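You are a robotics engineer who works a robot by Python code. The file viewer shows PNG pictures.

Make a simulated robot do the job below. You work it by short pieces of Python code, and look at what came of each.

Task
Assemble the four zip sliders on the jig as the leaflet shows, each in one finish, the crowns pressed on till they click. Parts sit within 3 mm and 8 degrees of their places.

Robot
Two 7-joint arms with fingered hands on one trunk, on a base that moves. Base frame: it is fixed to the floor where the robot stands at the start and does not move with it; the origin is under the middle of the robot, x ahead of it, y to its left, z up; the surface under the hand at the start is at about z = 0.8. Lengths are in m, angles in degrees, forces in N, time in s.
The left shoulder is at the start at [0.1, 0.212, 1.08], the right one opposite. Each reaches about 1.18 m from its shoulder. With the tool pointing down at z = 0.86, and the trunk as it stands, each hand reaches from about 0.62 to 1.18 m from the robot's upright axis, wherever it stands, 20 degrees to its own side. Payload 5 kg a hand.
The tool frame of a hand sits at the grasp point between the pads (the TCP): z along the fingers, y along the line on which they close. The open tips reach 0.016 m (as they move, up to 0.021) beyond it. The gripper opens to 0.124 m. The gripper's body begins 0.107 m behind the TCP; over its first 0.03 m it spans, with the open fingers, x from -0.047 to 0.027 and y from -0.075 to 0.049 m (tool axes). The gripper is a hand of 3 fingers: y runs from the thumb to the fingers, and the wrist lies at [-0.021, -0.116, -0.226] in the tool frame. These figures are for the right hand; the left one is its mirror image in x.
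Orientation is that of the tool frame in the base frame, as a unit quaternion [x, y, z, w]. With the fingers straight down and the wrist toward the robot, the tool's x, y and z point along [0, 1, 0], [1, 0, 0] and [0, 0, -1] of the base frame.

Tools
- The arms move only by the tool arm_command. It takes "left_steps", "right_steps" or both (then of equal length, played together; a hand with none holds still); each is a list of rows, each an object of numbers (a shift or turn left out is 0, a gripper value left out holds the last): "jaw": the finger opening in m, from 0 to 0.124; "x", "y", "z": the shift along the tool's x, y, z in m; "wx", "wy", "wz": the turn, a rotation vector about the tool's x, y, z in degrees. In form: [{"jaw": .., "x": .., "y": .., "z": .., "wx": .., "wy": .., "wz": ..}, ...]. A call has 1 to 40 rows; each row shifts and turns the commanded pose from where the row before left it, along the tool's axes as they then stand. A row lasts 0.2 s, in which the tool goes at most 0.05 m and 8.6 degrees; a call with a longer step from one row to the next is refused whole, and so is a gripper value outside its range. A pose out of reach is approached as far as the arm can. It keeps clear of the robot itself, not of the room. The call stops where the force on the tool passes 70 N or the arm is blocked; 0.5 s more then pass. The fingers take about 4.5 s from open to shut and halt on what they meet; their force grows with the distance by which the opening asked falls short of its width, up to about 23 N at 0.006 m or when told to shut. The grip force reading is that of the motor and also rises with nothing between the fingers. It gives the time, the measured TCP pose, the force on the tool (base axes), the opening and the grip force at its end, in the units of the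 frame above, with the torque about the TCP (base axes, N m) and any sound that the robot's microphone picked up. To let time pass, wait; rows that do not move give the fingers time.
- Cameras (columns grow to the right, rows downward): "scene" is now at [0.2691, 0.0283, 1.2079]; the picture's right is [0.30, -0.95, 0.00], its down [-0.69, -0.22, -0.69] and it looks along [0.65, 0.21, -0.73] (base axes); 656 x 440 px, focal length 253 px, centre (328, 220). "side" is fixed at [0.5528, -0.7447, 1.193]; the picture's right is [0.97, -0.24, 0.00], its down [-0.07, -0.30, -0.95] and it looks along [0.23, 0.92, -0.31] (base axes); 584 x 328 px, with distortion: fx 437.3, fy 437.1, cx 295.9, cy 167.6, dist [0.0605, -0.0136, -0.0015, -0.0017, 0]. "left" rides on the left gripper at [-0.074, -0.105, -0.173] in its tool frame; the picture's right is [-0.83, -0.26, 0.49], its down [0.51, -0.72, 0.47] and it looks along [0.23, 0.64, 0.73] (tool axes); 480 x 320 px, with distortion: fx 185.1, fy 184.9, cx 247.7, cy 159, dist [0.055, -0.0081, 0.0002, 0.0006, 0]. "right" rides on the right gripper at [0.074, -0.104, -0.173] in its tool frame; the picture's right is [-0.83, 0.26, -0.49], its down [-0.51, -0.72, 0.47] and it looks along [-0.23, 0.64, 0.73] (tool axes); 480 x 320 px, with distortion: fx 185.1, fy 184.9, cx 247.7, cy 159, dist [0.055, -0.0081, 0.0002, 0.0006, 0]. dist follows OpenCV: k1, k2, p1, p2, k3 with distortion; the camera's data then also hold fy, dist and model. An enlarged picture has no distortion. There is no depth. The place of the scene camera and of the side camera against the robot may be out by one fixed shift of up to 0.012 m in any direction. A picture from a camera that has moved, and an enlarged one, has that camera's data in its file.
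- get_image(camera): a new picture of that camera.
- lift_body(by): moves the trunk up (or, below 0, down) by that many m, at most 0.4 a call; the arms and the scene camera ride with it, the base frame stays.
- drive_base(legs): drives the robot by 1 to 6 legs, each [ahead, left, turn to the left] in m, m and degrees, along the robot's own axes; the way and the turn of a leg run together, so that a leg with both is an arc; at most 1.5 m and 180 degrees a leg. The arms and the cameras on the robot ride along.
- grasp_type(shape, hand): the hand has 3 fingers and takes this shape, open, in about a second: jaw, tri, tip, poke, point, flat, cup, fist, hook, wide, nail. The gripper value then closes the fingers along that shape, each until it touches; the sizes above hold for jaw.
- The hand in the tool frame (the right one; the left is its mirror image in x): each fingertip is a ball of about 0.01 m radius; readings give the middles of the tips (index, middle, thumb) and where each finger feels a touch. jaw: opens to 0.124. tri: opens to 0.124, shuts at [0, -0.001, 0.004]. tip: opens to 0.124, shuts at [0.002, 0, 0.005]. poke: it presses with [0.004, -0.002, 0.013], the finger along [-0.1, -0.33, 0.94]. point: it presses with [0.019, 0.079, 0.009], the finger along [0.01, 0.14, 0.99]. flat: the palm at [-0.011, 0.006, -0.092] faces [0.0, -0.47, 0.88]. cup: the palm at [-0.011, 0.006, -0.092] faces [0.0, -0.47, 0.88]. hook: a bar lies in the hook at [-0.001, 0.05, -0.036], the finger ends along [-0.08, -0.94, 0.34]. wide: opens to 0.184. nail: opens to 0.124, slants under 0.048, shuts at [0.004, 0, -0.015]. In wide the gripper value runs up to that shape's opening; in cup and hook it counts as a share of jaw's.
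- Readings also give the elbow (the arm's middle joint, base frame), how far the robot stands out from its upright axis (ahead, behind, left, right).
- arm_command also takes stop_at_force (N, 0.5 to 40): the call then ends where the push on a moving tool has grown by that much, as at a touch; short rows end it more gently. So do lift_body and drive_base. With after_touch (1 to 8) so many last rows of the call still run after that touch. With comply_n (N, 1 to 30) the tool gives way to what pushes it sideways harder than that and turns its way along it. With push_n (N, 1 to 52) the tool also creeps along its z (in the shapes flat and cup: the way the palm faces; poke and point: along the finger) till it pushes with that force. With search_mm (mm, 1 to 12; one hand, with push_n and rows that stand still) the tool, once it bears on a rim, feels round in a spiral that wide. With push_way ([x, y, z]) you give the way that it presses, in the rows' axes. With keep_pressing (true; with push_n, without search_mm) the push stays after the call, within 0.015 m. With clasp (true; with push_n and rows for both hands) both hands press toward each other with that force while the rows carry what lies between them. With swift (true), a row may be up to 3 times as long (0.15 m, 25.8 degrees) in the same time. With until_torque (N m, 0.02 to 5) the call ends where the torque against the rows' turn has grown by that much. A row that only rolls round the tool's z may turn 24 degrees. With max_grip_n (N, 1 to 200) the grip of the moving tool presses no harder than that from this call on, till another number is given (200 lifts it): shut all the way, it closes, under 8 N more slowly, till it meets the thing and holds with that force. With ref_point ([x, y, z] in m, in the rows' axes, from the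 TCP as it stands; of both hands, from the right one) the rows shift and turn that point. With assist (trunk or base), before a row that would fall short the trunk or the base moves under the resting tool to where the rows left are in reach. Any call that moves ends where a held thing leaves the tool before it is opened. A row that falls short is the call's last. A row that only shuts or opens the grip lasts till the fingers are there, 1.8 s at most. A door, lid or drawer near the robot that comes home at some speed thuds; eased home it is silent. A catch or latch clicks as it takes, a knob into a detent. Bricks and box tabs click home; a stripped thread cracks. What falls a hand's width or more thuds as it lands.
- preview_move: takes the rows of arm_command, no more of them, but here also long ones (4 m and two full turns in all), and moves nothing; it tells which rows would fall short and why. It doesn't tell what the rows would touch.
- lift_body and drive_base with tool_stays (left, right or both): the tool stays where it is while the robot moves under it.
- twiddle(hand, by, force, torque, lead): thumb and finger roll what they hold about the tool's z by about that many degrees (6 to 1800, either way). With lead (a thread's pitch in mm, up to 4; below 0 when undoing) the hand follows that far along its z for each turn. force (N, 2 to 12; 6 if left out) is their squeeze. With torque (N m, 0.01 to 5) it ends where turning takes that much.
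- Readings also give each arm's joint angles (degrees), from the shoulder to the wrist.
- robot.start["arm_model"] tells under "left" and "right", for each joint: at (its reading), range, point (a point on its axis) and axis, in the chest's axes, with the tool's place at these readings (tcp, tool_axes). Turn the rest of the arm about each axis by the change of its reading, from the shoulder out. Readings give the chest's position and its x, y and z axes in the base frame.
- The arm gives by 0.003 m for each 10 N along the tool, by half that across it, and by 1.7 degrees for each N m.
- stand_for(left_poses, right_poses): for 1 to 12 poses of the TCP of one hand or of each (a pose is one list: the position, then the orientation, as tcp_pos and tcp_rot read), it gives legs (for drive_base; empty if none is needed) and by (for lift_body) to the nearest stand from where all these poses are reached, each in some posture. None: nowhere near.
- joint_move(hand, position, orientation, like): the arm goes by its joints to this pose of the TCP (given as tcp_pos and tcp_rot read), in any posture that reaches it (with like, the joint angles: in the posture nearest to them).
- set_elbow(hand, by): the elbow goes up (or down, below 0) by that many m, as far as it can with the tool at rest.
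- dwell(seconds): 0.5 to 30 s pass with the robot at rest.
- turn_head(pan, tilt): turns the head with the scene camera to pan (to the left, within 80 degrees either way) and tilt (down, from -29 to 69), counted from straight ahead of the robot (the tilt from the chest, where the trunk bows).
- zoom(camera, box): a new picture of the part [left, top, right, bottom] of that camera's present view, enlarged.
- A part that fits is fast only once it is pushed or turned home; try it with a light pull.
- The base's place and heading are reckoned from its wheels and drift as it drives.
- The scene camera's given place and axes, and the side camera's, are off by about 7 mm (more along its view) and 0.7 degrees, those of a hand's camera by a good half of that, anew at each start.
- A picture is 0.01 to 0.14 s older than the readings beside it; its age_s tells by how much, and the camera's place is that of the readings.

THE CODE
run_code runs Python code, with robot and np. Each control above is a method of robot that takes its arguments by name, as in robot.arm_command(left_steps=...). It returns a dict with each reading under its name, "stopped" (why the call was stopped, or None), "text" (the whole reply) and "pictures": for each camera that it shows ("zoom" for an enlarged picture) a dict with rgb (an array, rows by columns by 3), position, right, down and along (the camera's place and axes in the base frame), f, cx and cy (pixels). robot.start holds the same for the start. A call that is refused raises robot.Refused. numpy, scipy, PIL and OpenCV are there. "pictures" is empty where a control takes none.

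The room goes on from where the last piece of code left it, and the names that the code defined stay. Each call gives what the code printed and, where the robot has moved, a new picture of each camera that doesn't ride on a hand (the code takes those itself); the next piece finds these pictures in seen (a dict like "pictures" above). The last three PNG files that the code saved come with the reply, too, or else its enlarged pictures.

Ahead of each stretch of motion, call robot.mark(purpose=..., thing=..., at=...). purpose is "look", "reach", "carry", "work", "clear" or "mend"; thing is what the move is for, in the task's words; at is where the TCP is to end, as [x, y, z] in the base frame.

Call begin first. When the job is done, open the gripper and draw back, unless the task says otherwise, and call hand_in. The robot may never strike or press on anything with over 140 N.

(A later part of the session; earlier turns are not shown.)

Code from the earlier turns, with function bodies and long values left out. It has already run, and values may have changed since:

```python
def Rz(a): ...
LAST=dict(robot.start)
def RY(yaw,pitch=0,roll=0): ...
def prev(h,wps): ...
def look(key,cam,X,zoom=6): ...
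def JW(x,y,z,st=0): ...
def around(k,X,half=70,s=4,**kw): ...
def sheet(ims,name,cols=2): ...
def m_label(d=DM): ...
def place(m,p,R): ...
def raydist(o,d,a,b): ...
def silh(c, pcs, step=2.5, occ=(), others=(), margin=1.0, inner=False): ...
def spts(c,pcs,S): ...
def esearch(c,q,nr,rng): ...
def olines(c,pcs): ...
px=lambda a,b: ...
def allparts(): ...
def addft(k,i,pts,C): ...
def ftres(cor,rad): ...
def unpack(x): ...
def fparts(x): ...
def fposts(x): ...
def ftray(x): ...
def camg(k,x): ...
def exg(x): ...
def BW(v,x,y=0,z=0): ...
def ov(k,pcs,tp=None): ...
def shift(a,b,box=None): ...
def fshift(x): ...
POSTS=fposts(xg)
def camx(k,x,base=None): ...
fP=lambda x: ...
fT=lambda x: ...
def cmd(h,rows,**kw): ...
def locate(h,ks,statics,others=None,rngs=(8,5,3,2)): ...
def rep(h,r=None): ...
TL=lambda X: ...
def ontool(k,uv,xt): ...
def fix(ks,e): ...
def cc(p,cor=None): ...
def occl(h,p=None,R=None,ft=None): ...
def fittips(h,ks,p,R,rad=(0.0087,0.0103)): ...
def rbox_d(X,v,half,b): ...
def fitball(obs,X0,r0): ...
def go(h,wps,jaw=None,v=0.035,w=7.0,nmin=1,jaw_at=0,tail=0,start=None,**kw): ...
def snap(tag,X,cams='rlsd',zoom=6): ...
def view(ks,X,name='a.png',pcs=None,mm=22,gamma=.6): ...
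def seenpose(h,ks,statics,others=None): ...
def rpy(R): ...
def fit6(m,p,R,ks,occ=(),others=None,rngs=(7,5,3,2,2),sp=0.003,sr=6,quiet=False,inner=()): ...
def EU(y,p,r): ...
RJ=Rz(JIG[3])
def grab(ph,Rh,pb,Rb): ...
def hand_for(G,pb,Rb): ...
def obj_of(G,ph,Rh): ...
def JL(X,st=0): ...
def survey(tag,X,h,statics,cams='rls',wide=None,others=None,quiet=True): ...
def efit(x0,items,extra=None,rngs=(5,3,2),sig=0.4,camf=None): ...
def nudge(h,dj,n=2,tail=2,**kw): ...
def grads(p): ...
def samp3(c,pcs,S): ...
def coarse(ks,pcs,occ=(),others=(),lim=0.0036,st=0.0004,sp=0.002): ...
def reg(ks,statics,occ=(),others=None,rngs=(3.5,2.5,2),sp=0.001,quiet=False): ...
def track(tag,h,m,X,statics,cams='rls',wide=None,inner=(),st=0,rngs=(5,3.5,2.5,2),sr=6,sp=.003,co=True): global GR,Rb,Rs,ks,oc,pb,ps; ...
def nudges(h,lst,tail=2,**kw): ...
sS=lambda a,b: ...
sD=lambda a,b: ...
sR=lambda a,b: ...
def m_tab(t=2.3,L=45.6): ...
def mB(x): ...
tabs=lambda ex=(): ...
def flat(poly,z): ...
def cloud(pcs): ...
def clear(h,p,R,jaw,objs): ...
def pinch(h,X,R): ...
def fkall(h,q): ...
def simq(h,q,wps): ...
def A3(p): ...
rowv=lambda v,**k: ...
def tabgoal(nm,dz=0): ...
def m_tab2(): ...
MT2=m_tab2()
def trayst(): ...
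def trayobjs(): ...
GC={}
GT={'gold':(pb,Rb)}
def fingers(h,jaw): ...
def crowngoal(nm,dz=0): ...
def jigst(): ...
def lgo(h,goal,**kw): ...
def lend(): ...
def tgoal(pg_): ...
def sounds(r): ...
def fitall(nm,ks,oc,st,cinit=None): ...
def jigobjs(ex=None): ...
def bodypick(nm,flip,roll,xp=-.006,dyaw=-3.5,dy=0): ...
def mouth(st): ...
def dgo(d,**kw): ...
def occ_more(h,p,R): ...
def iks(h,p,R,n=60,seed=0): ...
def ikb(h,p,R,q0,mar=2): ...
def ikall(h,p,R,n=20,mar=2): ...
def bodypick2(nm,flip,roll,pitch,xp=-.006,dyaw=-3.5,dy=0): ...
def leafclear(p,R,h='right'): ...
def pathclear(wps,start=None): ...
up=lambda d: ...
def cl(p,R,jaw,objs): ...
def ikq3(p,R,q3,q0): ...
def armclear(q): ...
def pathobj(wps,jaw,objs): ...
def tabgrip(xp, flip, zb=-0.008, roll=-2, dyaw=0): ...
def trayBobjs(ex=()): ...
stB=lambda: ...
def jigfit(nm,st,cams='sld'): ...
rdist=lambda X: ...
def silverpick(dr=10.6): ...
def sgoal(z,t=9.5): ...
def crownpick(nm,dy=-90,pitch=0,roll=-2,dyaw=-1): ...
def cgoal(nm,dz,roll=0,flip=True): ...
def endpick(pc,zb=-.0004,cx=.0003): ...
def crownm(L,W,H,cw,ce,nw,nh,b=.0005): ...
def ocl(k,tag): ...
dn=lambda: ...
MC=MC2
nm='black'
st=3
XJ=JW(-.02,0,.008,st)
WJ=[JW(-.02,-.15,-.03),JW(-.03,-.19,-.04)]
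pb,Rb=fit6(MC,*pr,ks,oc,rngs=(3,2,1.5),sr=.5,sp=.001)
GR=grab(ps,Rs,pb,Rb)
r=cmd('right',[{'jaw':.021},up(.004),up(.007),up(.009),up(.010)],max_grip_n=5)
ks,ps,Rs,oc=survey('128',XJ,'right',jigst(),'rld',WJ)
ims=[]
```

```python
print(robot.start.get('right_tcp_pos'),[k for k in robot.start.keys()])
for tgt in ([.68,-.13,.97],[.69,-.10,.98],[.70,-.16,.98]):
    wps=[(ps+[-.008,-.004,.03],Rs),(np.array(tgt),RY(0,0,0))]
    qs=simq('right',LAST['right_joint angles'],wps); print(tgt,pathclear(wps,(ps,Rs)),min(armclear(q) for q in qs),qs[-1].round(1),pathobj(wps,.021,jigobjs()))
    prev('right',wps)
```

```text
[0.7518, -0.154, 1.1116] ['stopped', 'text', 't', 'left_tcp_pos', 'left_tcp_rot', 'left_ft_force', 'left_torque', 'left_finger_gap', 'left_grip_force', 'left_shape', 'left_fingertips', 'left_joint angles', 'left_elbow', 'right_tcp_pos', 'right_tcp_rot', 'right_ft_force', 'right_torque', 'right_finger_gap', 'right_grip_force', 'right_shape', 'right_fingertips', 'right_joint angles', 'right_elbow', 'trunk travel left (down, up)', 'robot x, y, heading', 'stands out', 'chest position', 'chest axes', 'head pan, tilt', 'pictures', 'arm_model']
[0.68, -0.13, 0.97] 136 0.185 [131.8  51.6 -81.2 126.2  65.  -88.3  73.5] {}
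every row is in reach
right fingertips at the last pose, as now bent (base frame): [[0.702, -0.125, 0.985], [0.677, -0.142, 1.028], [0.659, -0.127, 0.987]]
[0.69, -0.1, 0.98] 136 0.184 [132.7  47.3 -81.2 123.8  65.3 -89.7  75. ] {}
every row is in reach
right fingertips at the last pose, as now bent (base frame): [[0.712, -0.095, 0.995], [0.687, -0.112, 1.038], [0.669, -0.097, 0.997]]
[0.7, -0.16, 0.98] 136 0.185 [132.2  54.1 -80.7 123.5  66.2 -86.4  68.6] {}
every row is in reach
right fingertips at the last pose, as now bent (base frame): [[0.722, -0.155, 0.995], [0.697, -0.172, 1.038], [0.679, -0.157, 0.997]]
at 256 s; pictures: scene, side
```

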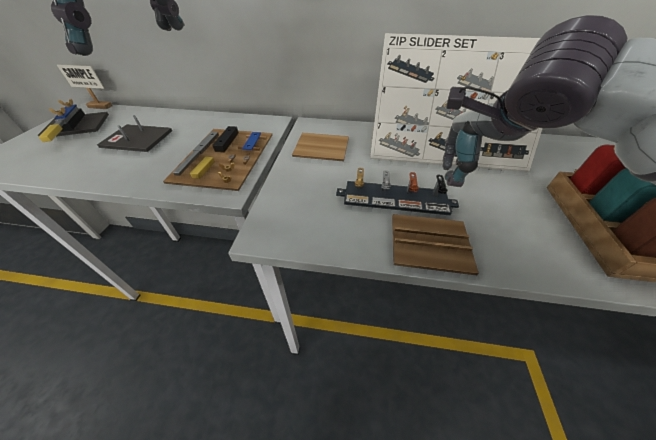

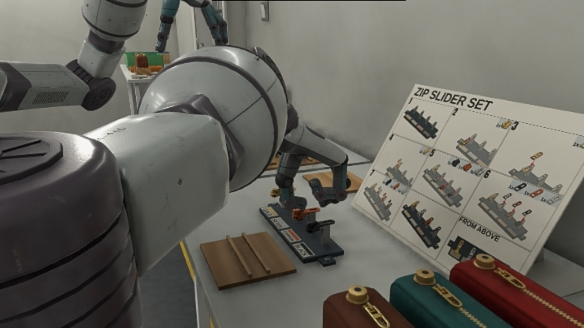

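```python
GT['silver']=(JW(-.0228,.0006,0,1),RJ@Rz(.3))
X=JW(-.005,0,0,1); kj=[]
for c_,N in (('r','right'),('l','left'),('s','scene'),('d','side')):
    look(c_+'j',N,X); reg([c_+'j'],POSTS,oc,jigst()[len(POSTS):],quiet=True,sp=.0003 if c_=='d' else .001); kj.append(c_+'j')
view(kj,X,'a.png',pcs=place(MT2,*GT['silver']),mm=34)
from PIL import Image
z=robot.get_image(camera='right')['pictures']['right']['rgb']; Image.fromarray(z).resize((1440,960),Image.BICUBIC).save('b.png')
z=robot.zoom(camera='scene',box=[420,105,540,185])['pictures']['zoom']['rgb']; Image.fromarray(z).resize((1312,880),Image.BICUBIC).save('c.png')
```

```text
rj crop origin 78 0 s 2.1875
lj crop origin 165 70 s 4.069767441860465
sj crop origin 238 129 s 3.888888888888889
dj crop origin 192 66 s 3.5
at 256 s; pictures: a.png, b.png, c.png
```

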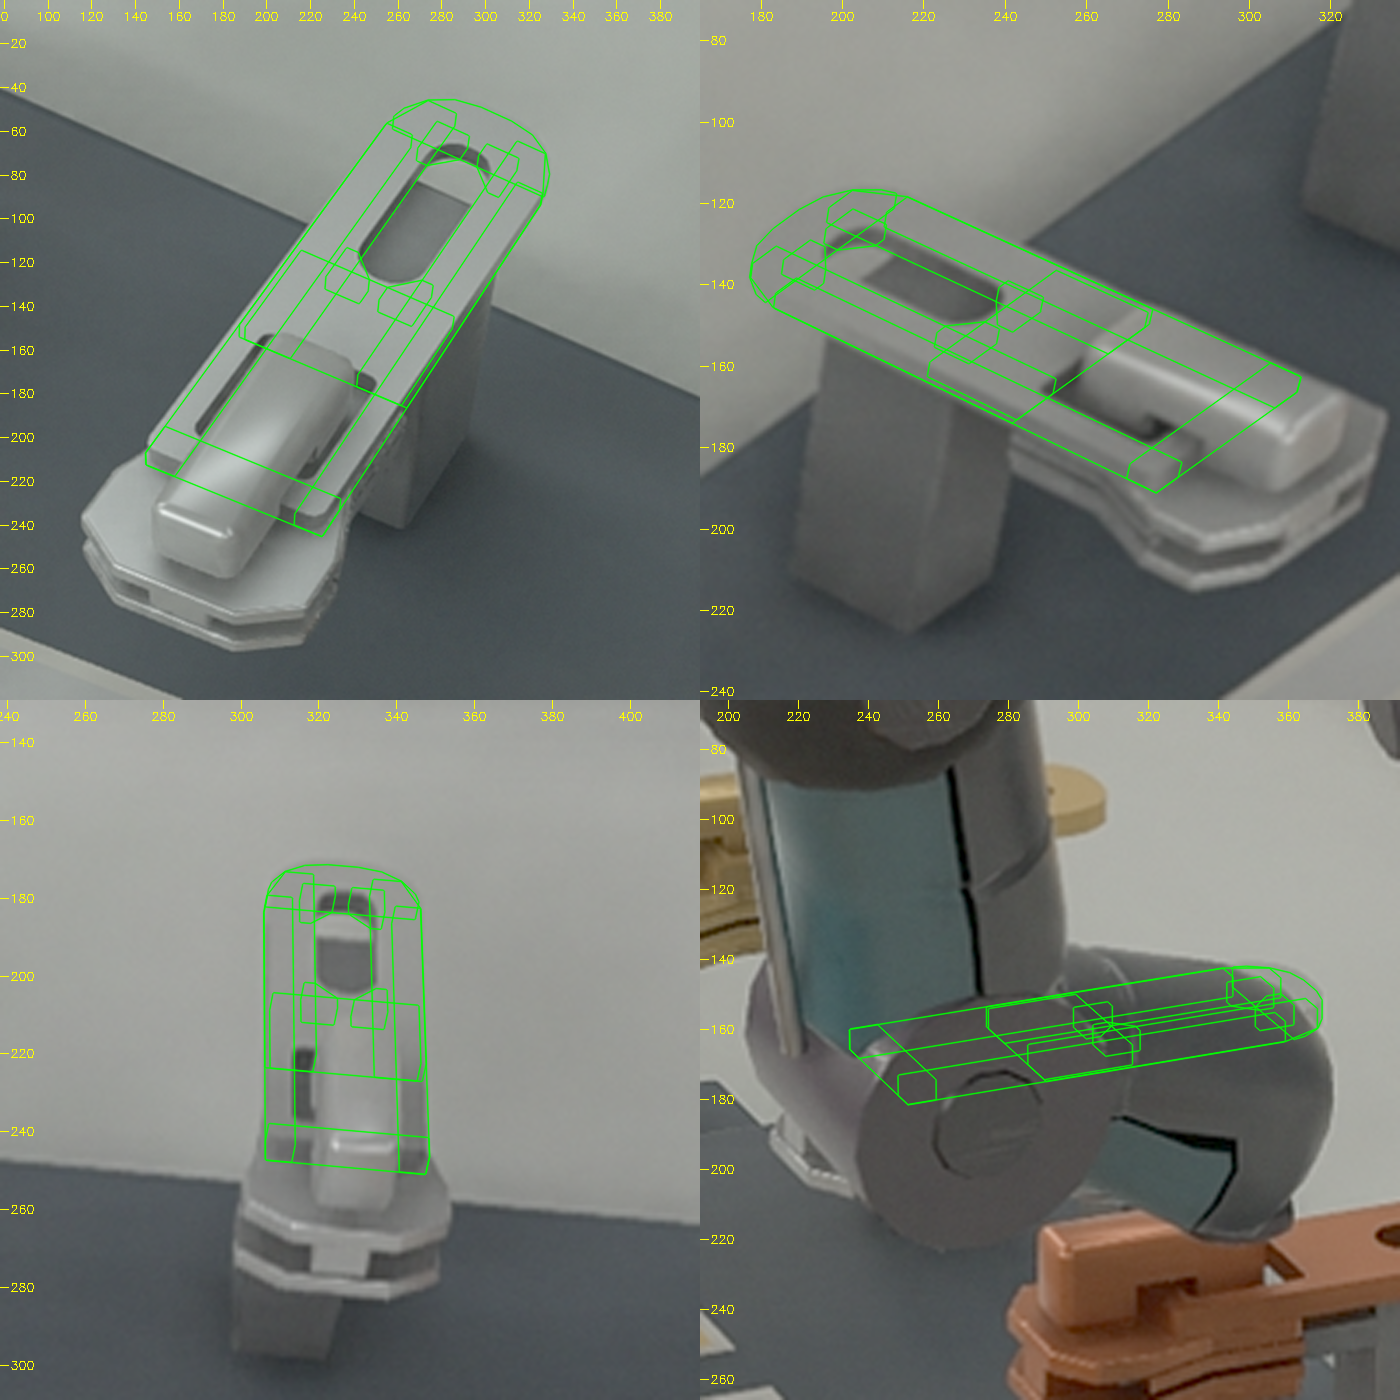

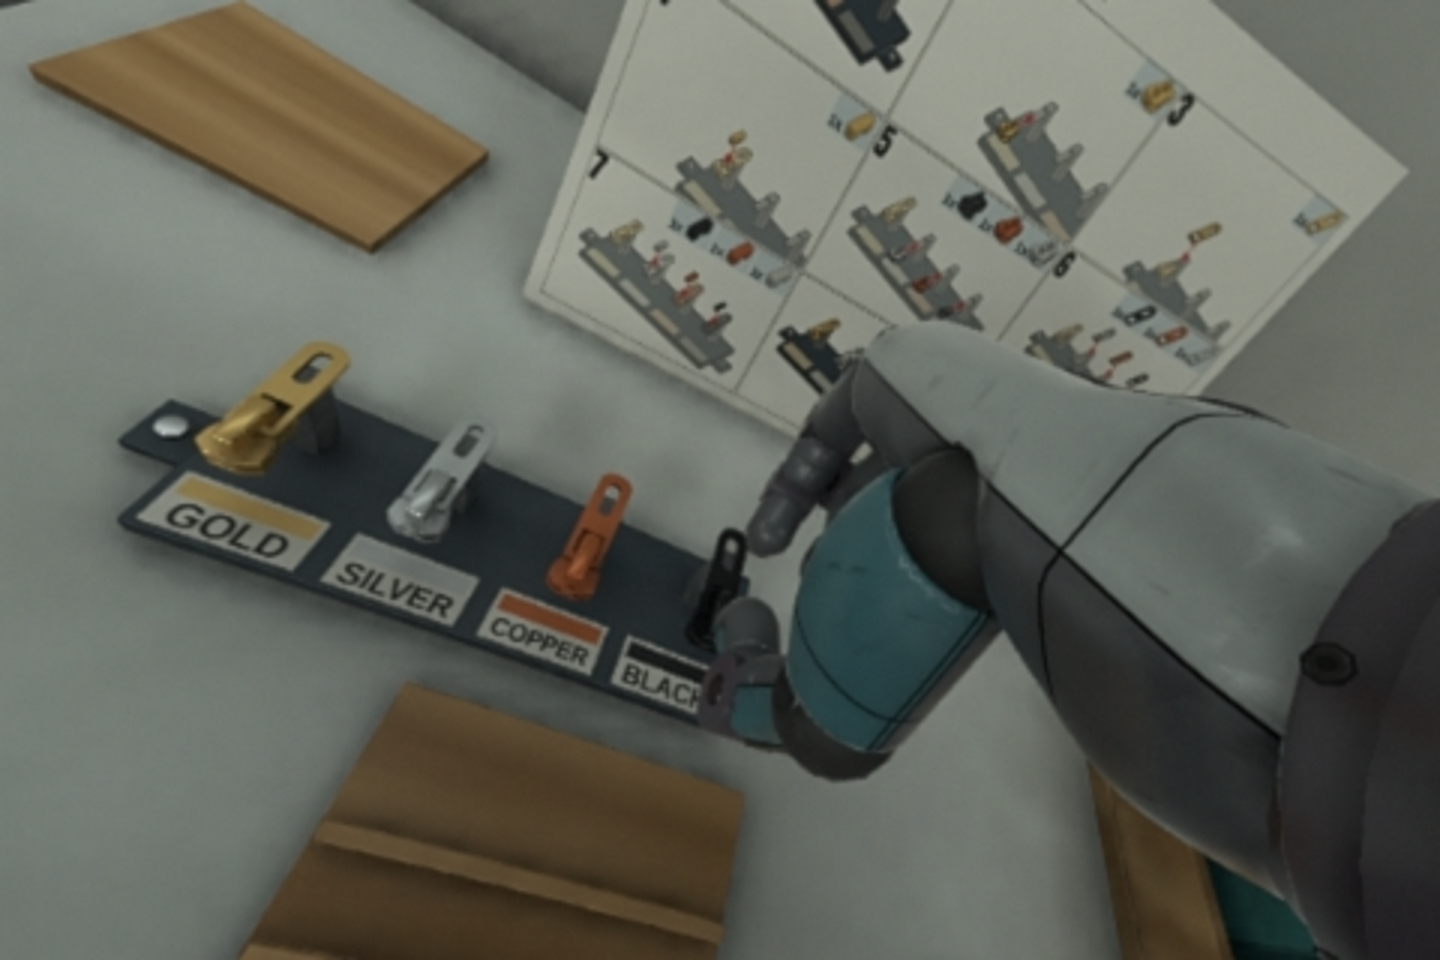

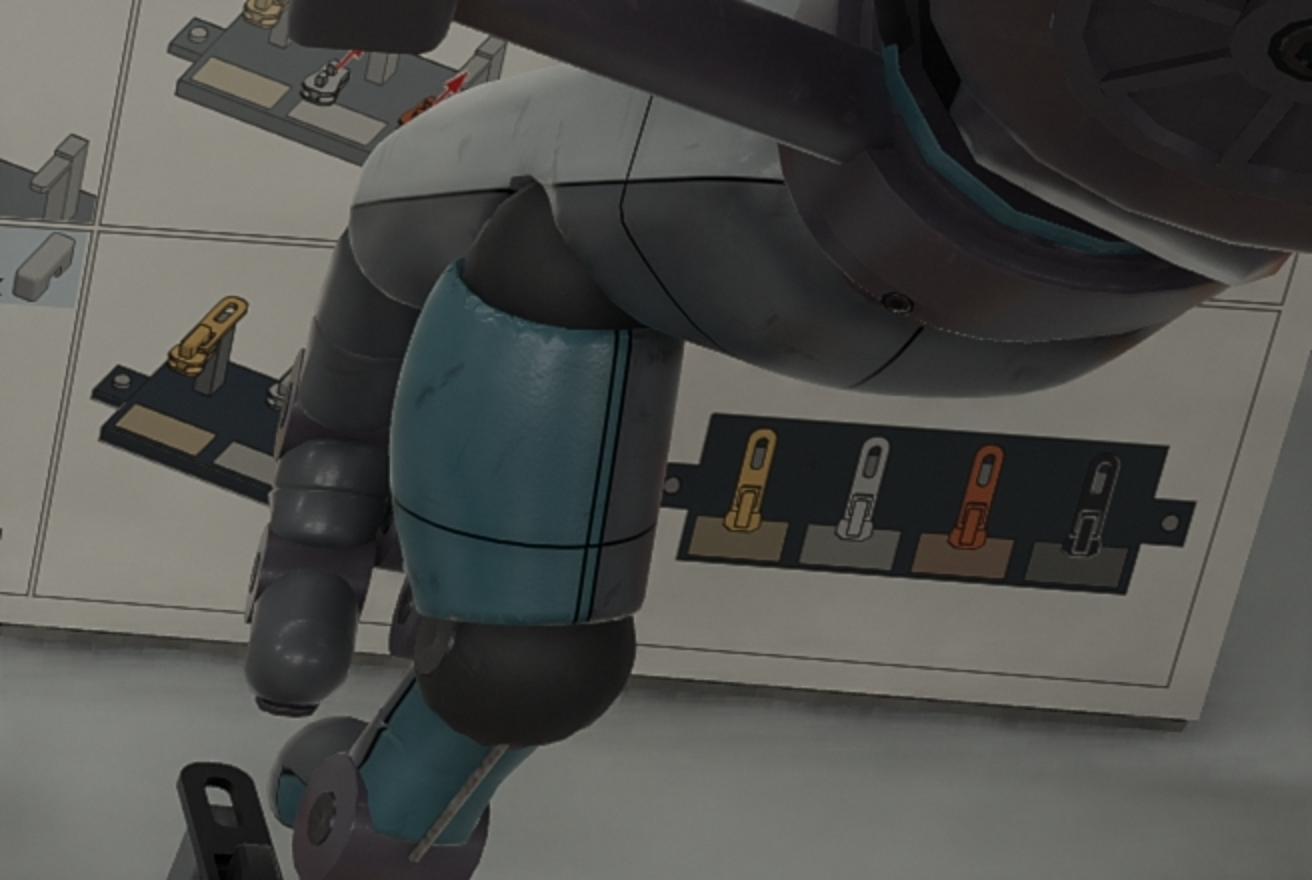

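```python
tgt=np.array([.70,-.15,1.02])
wps=[(ps+[-.008,-.004,.03],Rs),(tgt,RY(0,0,0))]
qs=simq('right',LAST['right_joint angles'],wps); print(min(armclear(q) for q in qs),qs[-1].round(1))
robot.mark(purpose='clear',thing='zip sliders on the jig',at=[float(a) for a in tgt])
r=lgo('right',wps,v=.022,jaw=.07,jaw_at=1,tail=1)
oc=occl('right')
for s_,n_ in enumerate(['gold','silver','copper','black']): kj=jigfit(n_,s_,'sld')
z=robot.zoom(camera='side',box=[245,180,365,270])['pictures']['zoom']['rgb']; Image.fromarray(z).resize((z.shape[1]*2,z.shape[0]*2),Image.BICUBIC).save('a.png')
z=robot.zoom(camera='scene',box=[330,150,470,225])['pictures']['zoom']['rgb']; Image.fromarray(z).resize((z.shape[1]*2,z.shape[0]*2),Image.BICUBIC).save('b.png')
Image.fromarray(np.vstack([robot.start['pictures']['scene']['rgb'],robot.get_image(camera='scene')['pictures']['scene']['rgb']])).save('c.png')
```

```text
0.184 [135.1  52.2 -79.  121.7  69.6 -89.1  68. ]
right t 258.5 stop None p [ 0.6997 -0.1499  1.0207] ypr [ 0.   0.3 -0.3] F [-0.3, 0.4, 0.0] gap 0.0703 grip 0.2 
  tips [[0.0, 0.045, 0.0048], [-0.0127, -0.0046, -0.0573], [-0.0003, -0.0455, 0.0015]] q [135.1, 52.4, -79.0, 121.7, 69.5, -88.7, 67.9]
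gold body [-8.88 -0.34 -7.88] [ 0.2  0.2 -0.4] [(53, 0.21), (65, 0.29), (50, 0.1)]
  tab [-20.72  -0.93   0.22] [ 0.7 -0.1  1.5] [(133, 0.31), (178, 0.35), (128, 0.16)]
  crown [-20.69  -0.13   0.59] [ 0.2 -0.1  3.1] over body [-11.84   0.19   0.73] [(50, 0.26), (48, 0.58), (54, 0.28)]
silver body [-8.4   0.52 -7.76] [ 0.1 -0.1  0.1] [(52, 0.25), (60, 0.22), (52, 0.16)]
  tab [-22.65   0.76   0.36] [0.  0.2 1.6] [(121, 0.22), (179, 0.72), (143, 0.2)]
  crown [-20.27   0.56   0.8 ] [ 0.3 -0.7  3.2] over body [-11.86   0.08   0.88] [(45, 0.31), (56, 0.25), (58, 0.37)]
copper body [-8.14  0.3  -7.86] [-0.9  0.1 -0.5] [(56, 0.16), (59, 0.25), (55, 0.14)]
  tab [-20.99   0.89   0.18] [-0.4 -0.2  1.3] [(128, 0.13), (180, 0.53), (168, 0.23)]
  crown [-20.14   0.67   0.87] [-2.2 -0.4  3.3] over body [-12.02   0.1    1.02] [(45, 0.26), (58, 0.3), (65, 0.23)]
black body [-7.85 -0.4  -7.75] [ 0.6 -0.2 -0.3] [(53, 0.22), (54, 0.17), (61, 0.24)]
  tab [-20.85  -0.17   0.09] [ 1.5 -0.3  0.6] [(131, 0.25), (200, 0.29), (171, 0.45)]
  crown [-19.85  -0.44   0.53] [ 0.4 -0.6  2.1] over body [-11.97   0.04   0.61] [(48, 0.77), (69, 0.6), (68, 0.44)]
at 258 s; pictures: scene, side, a.png, b.png, c.png
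```

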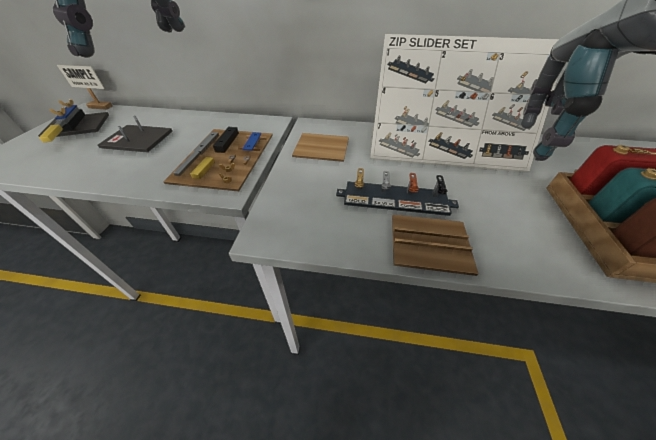

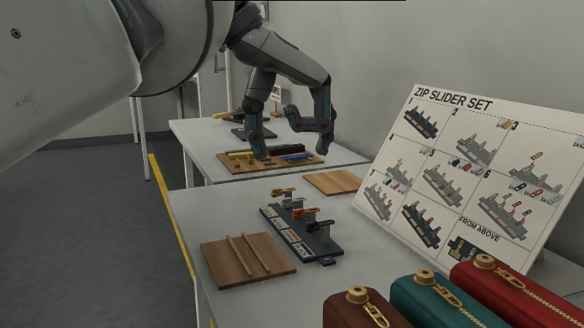

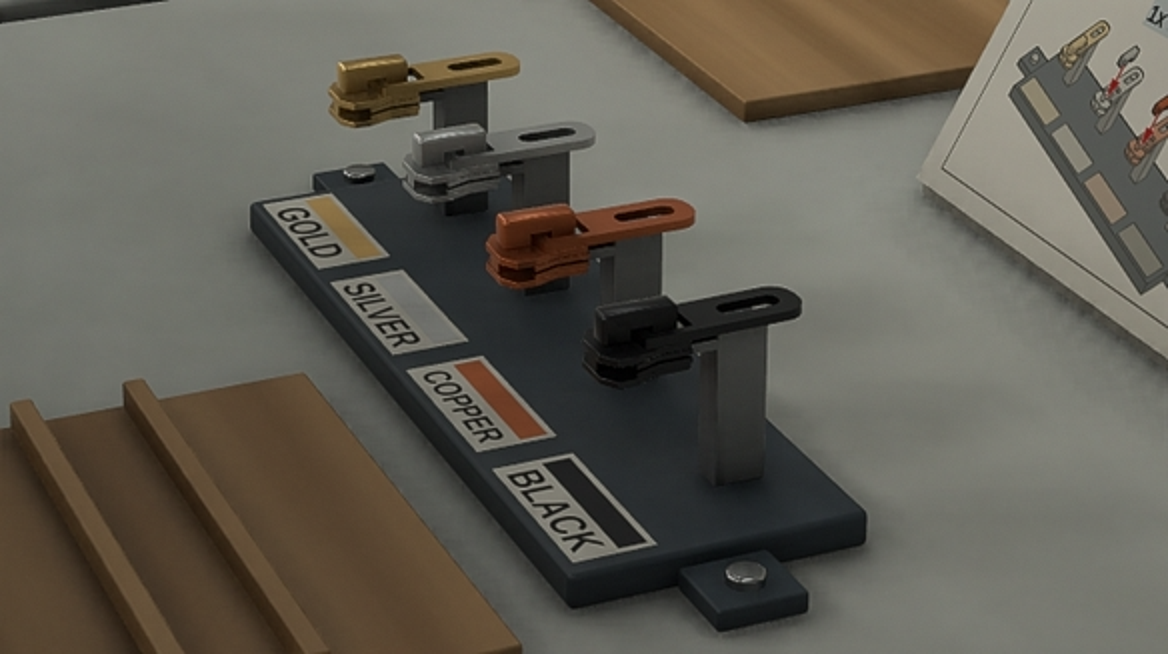

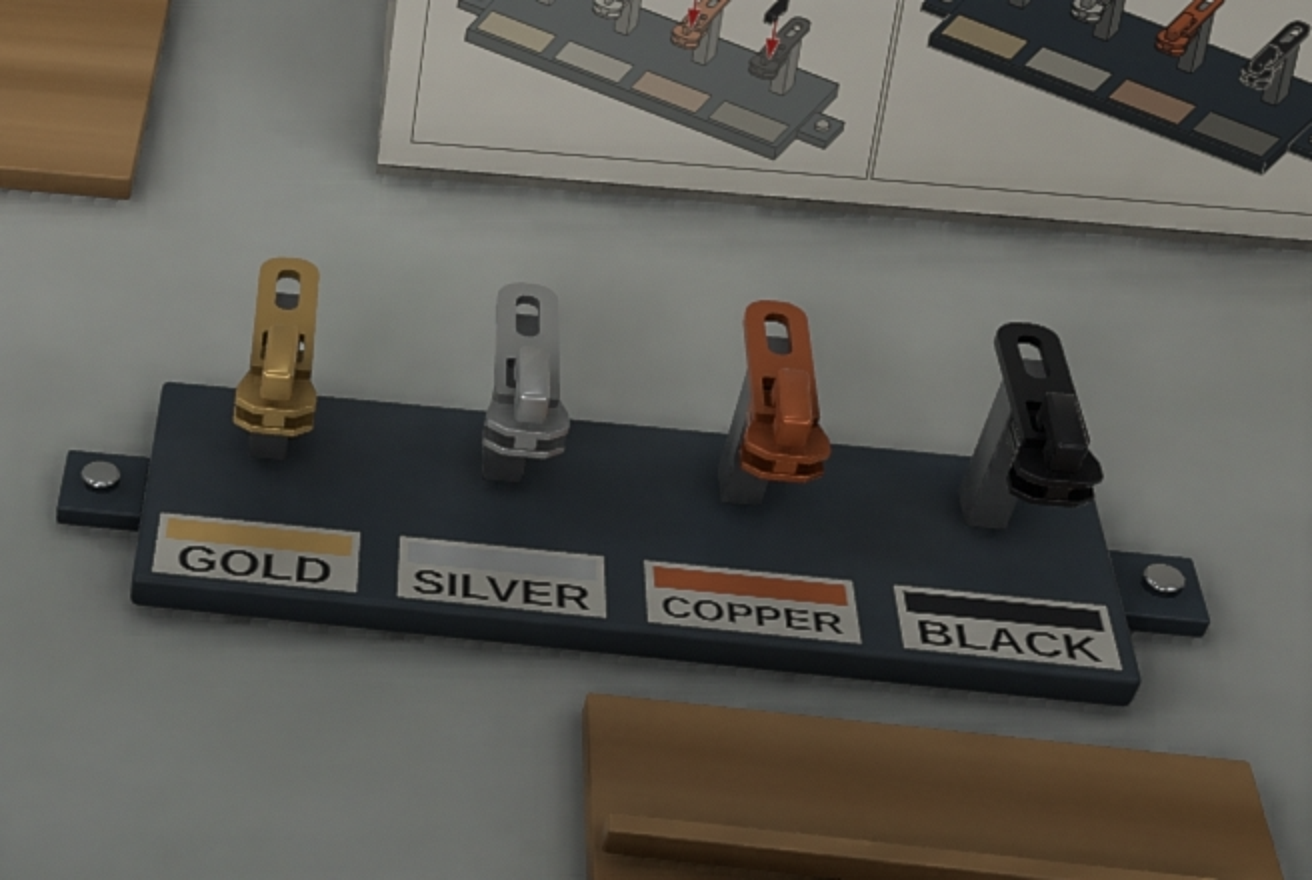

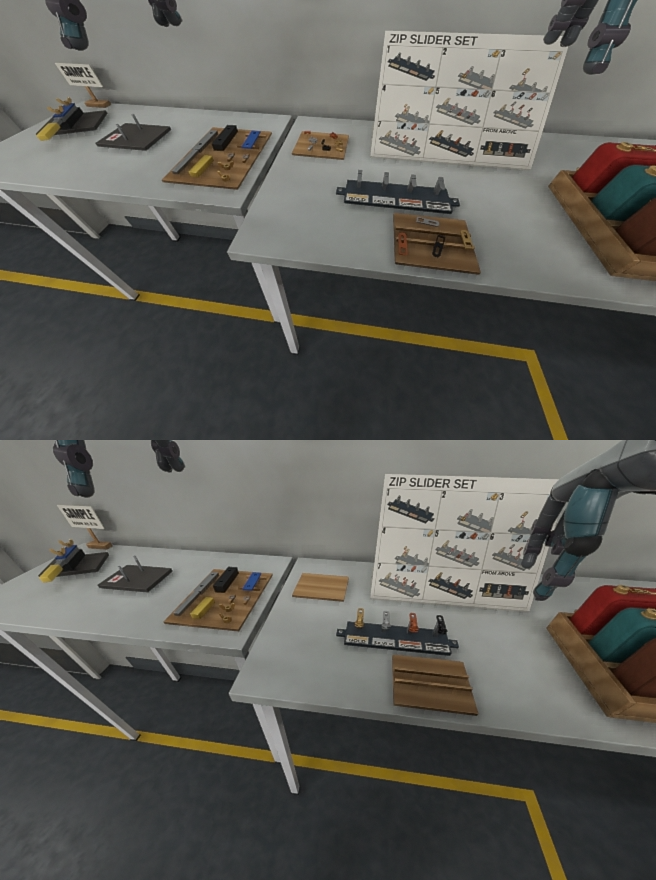

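Request:
hand_in()

```text
Handed in.
```

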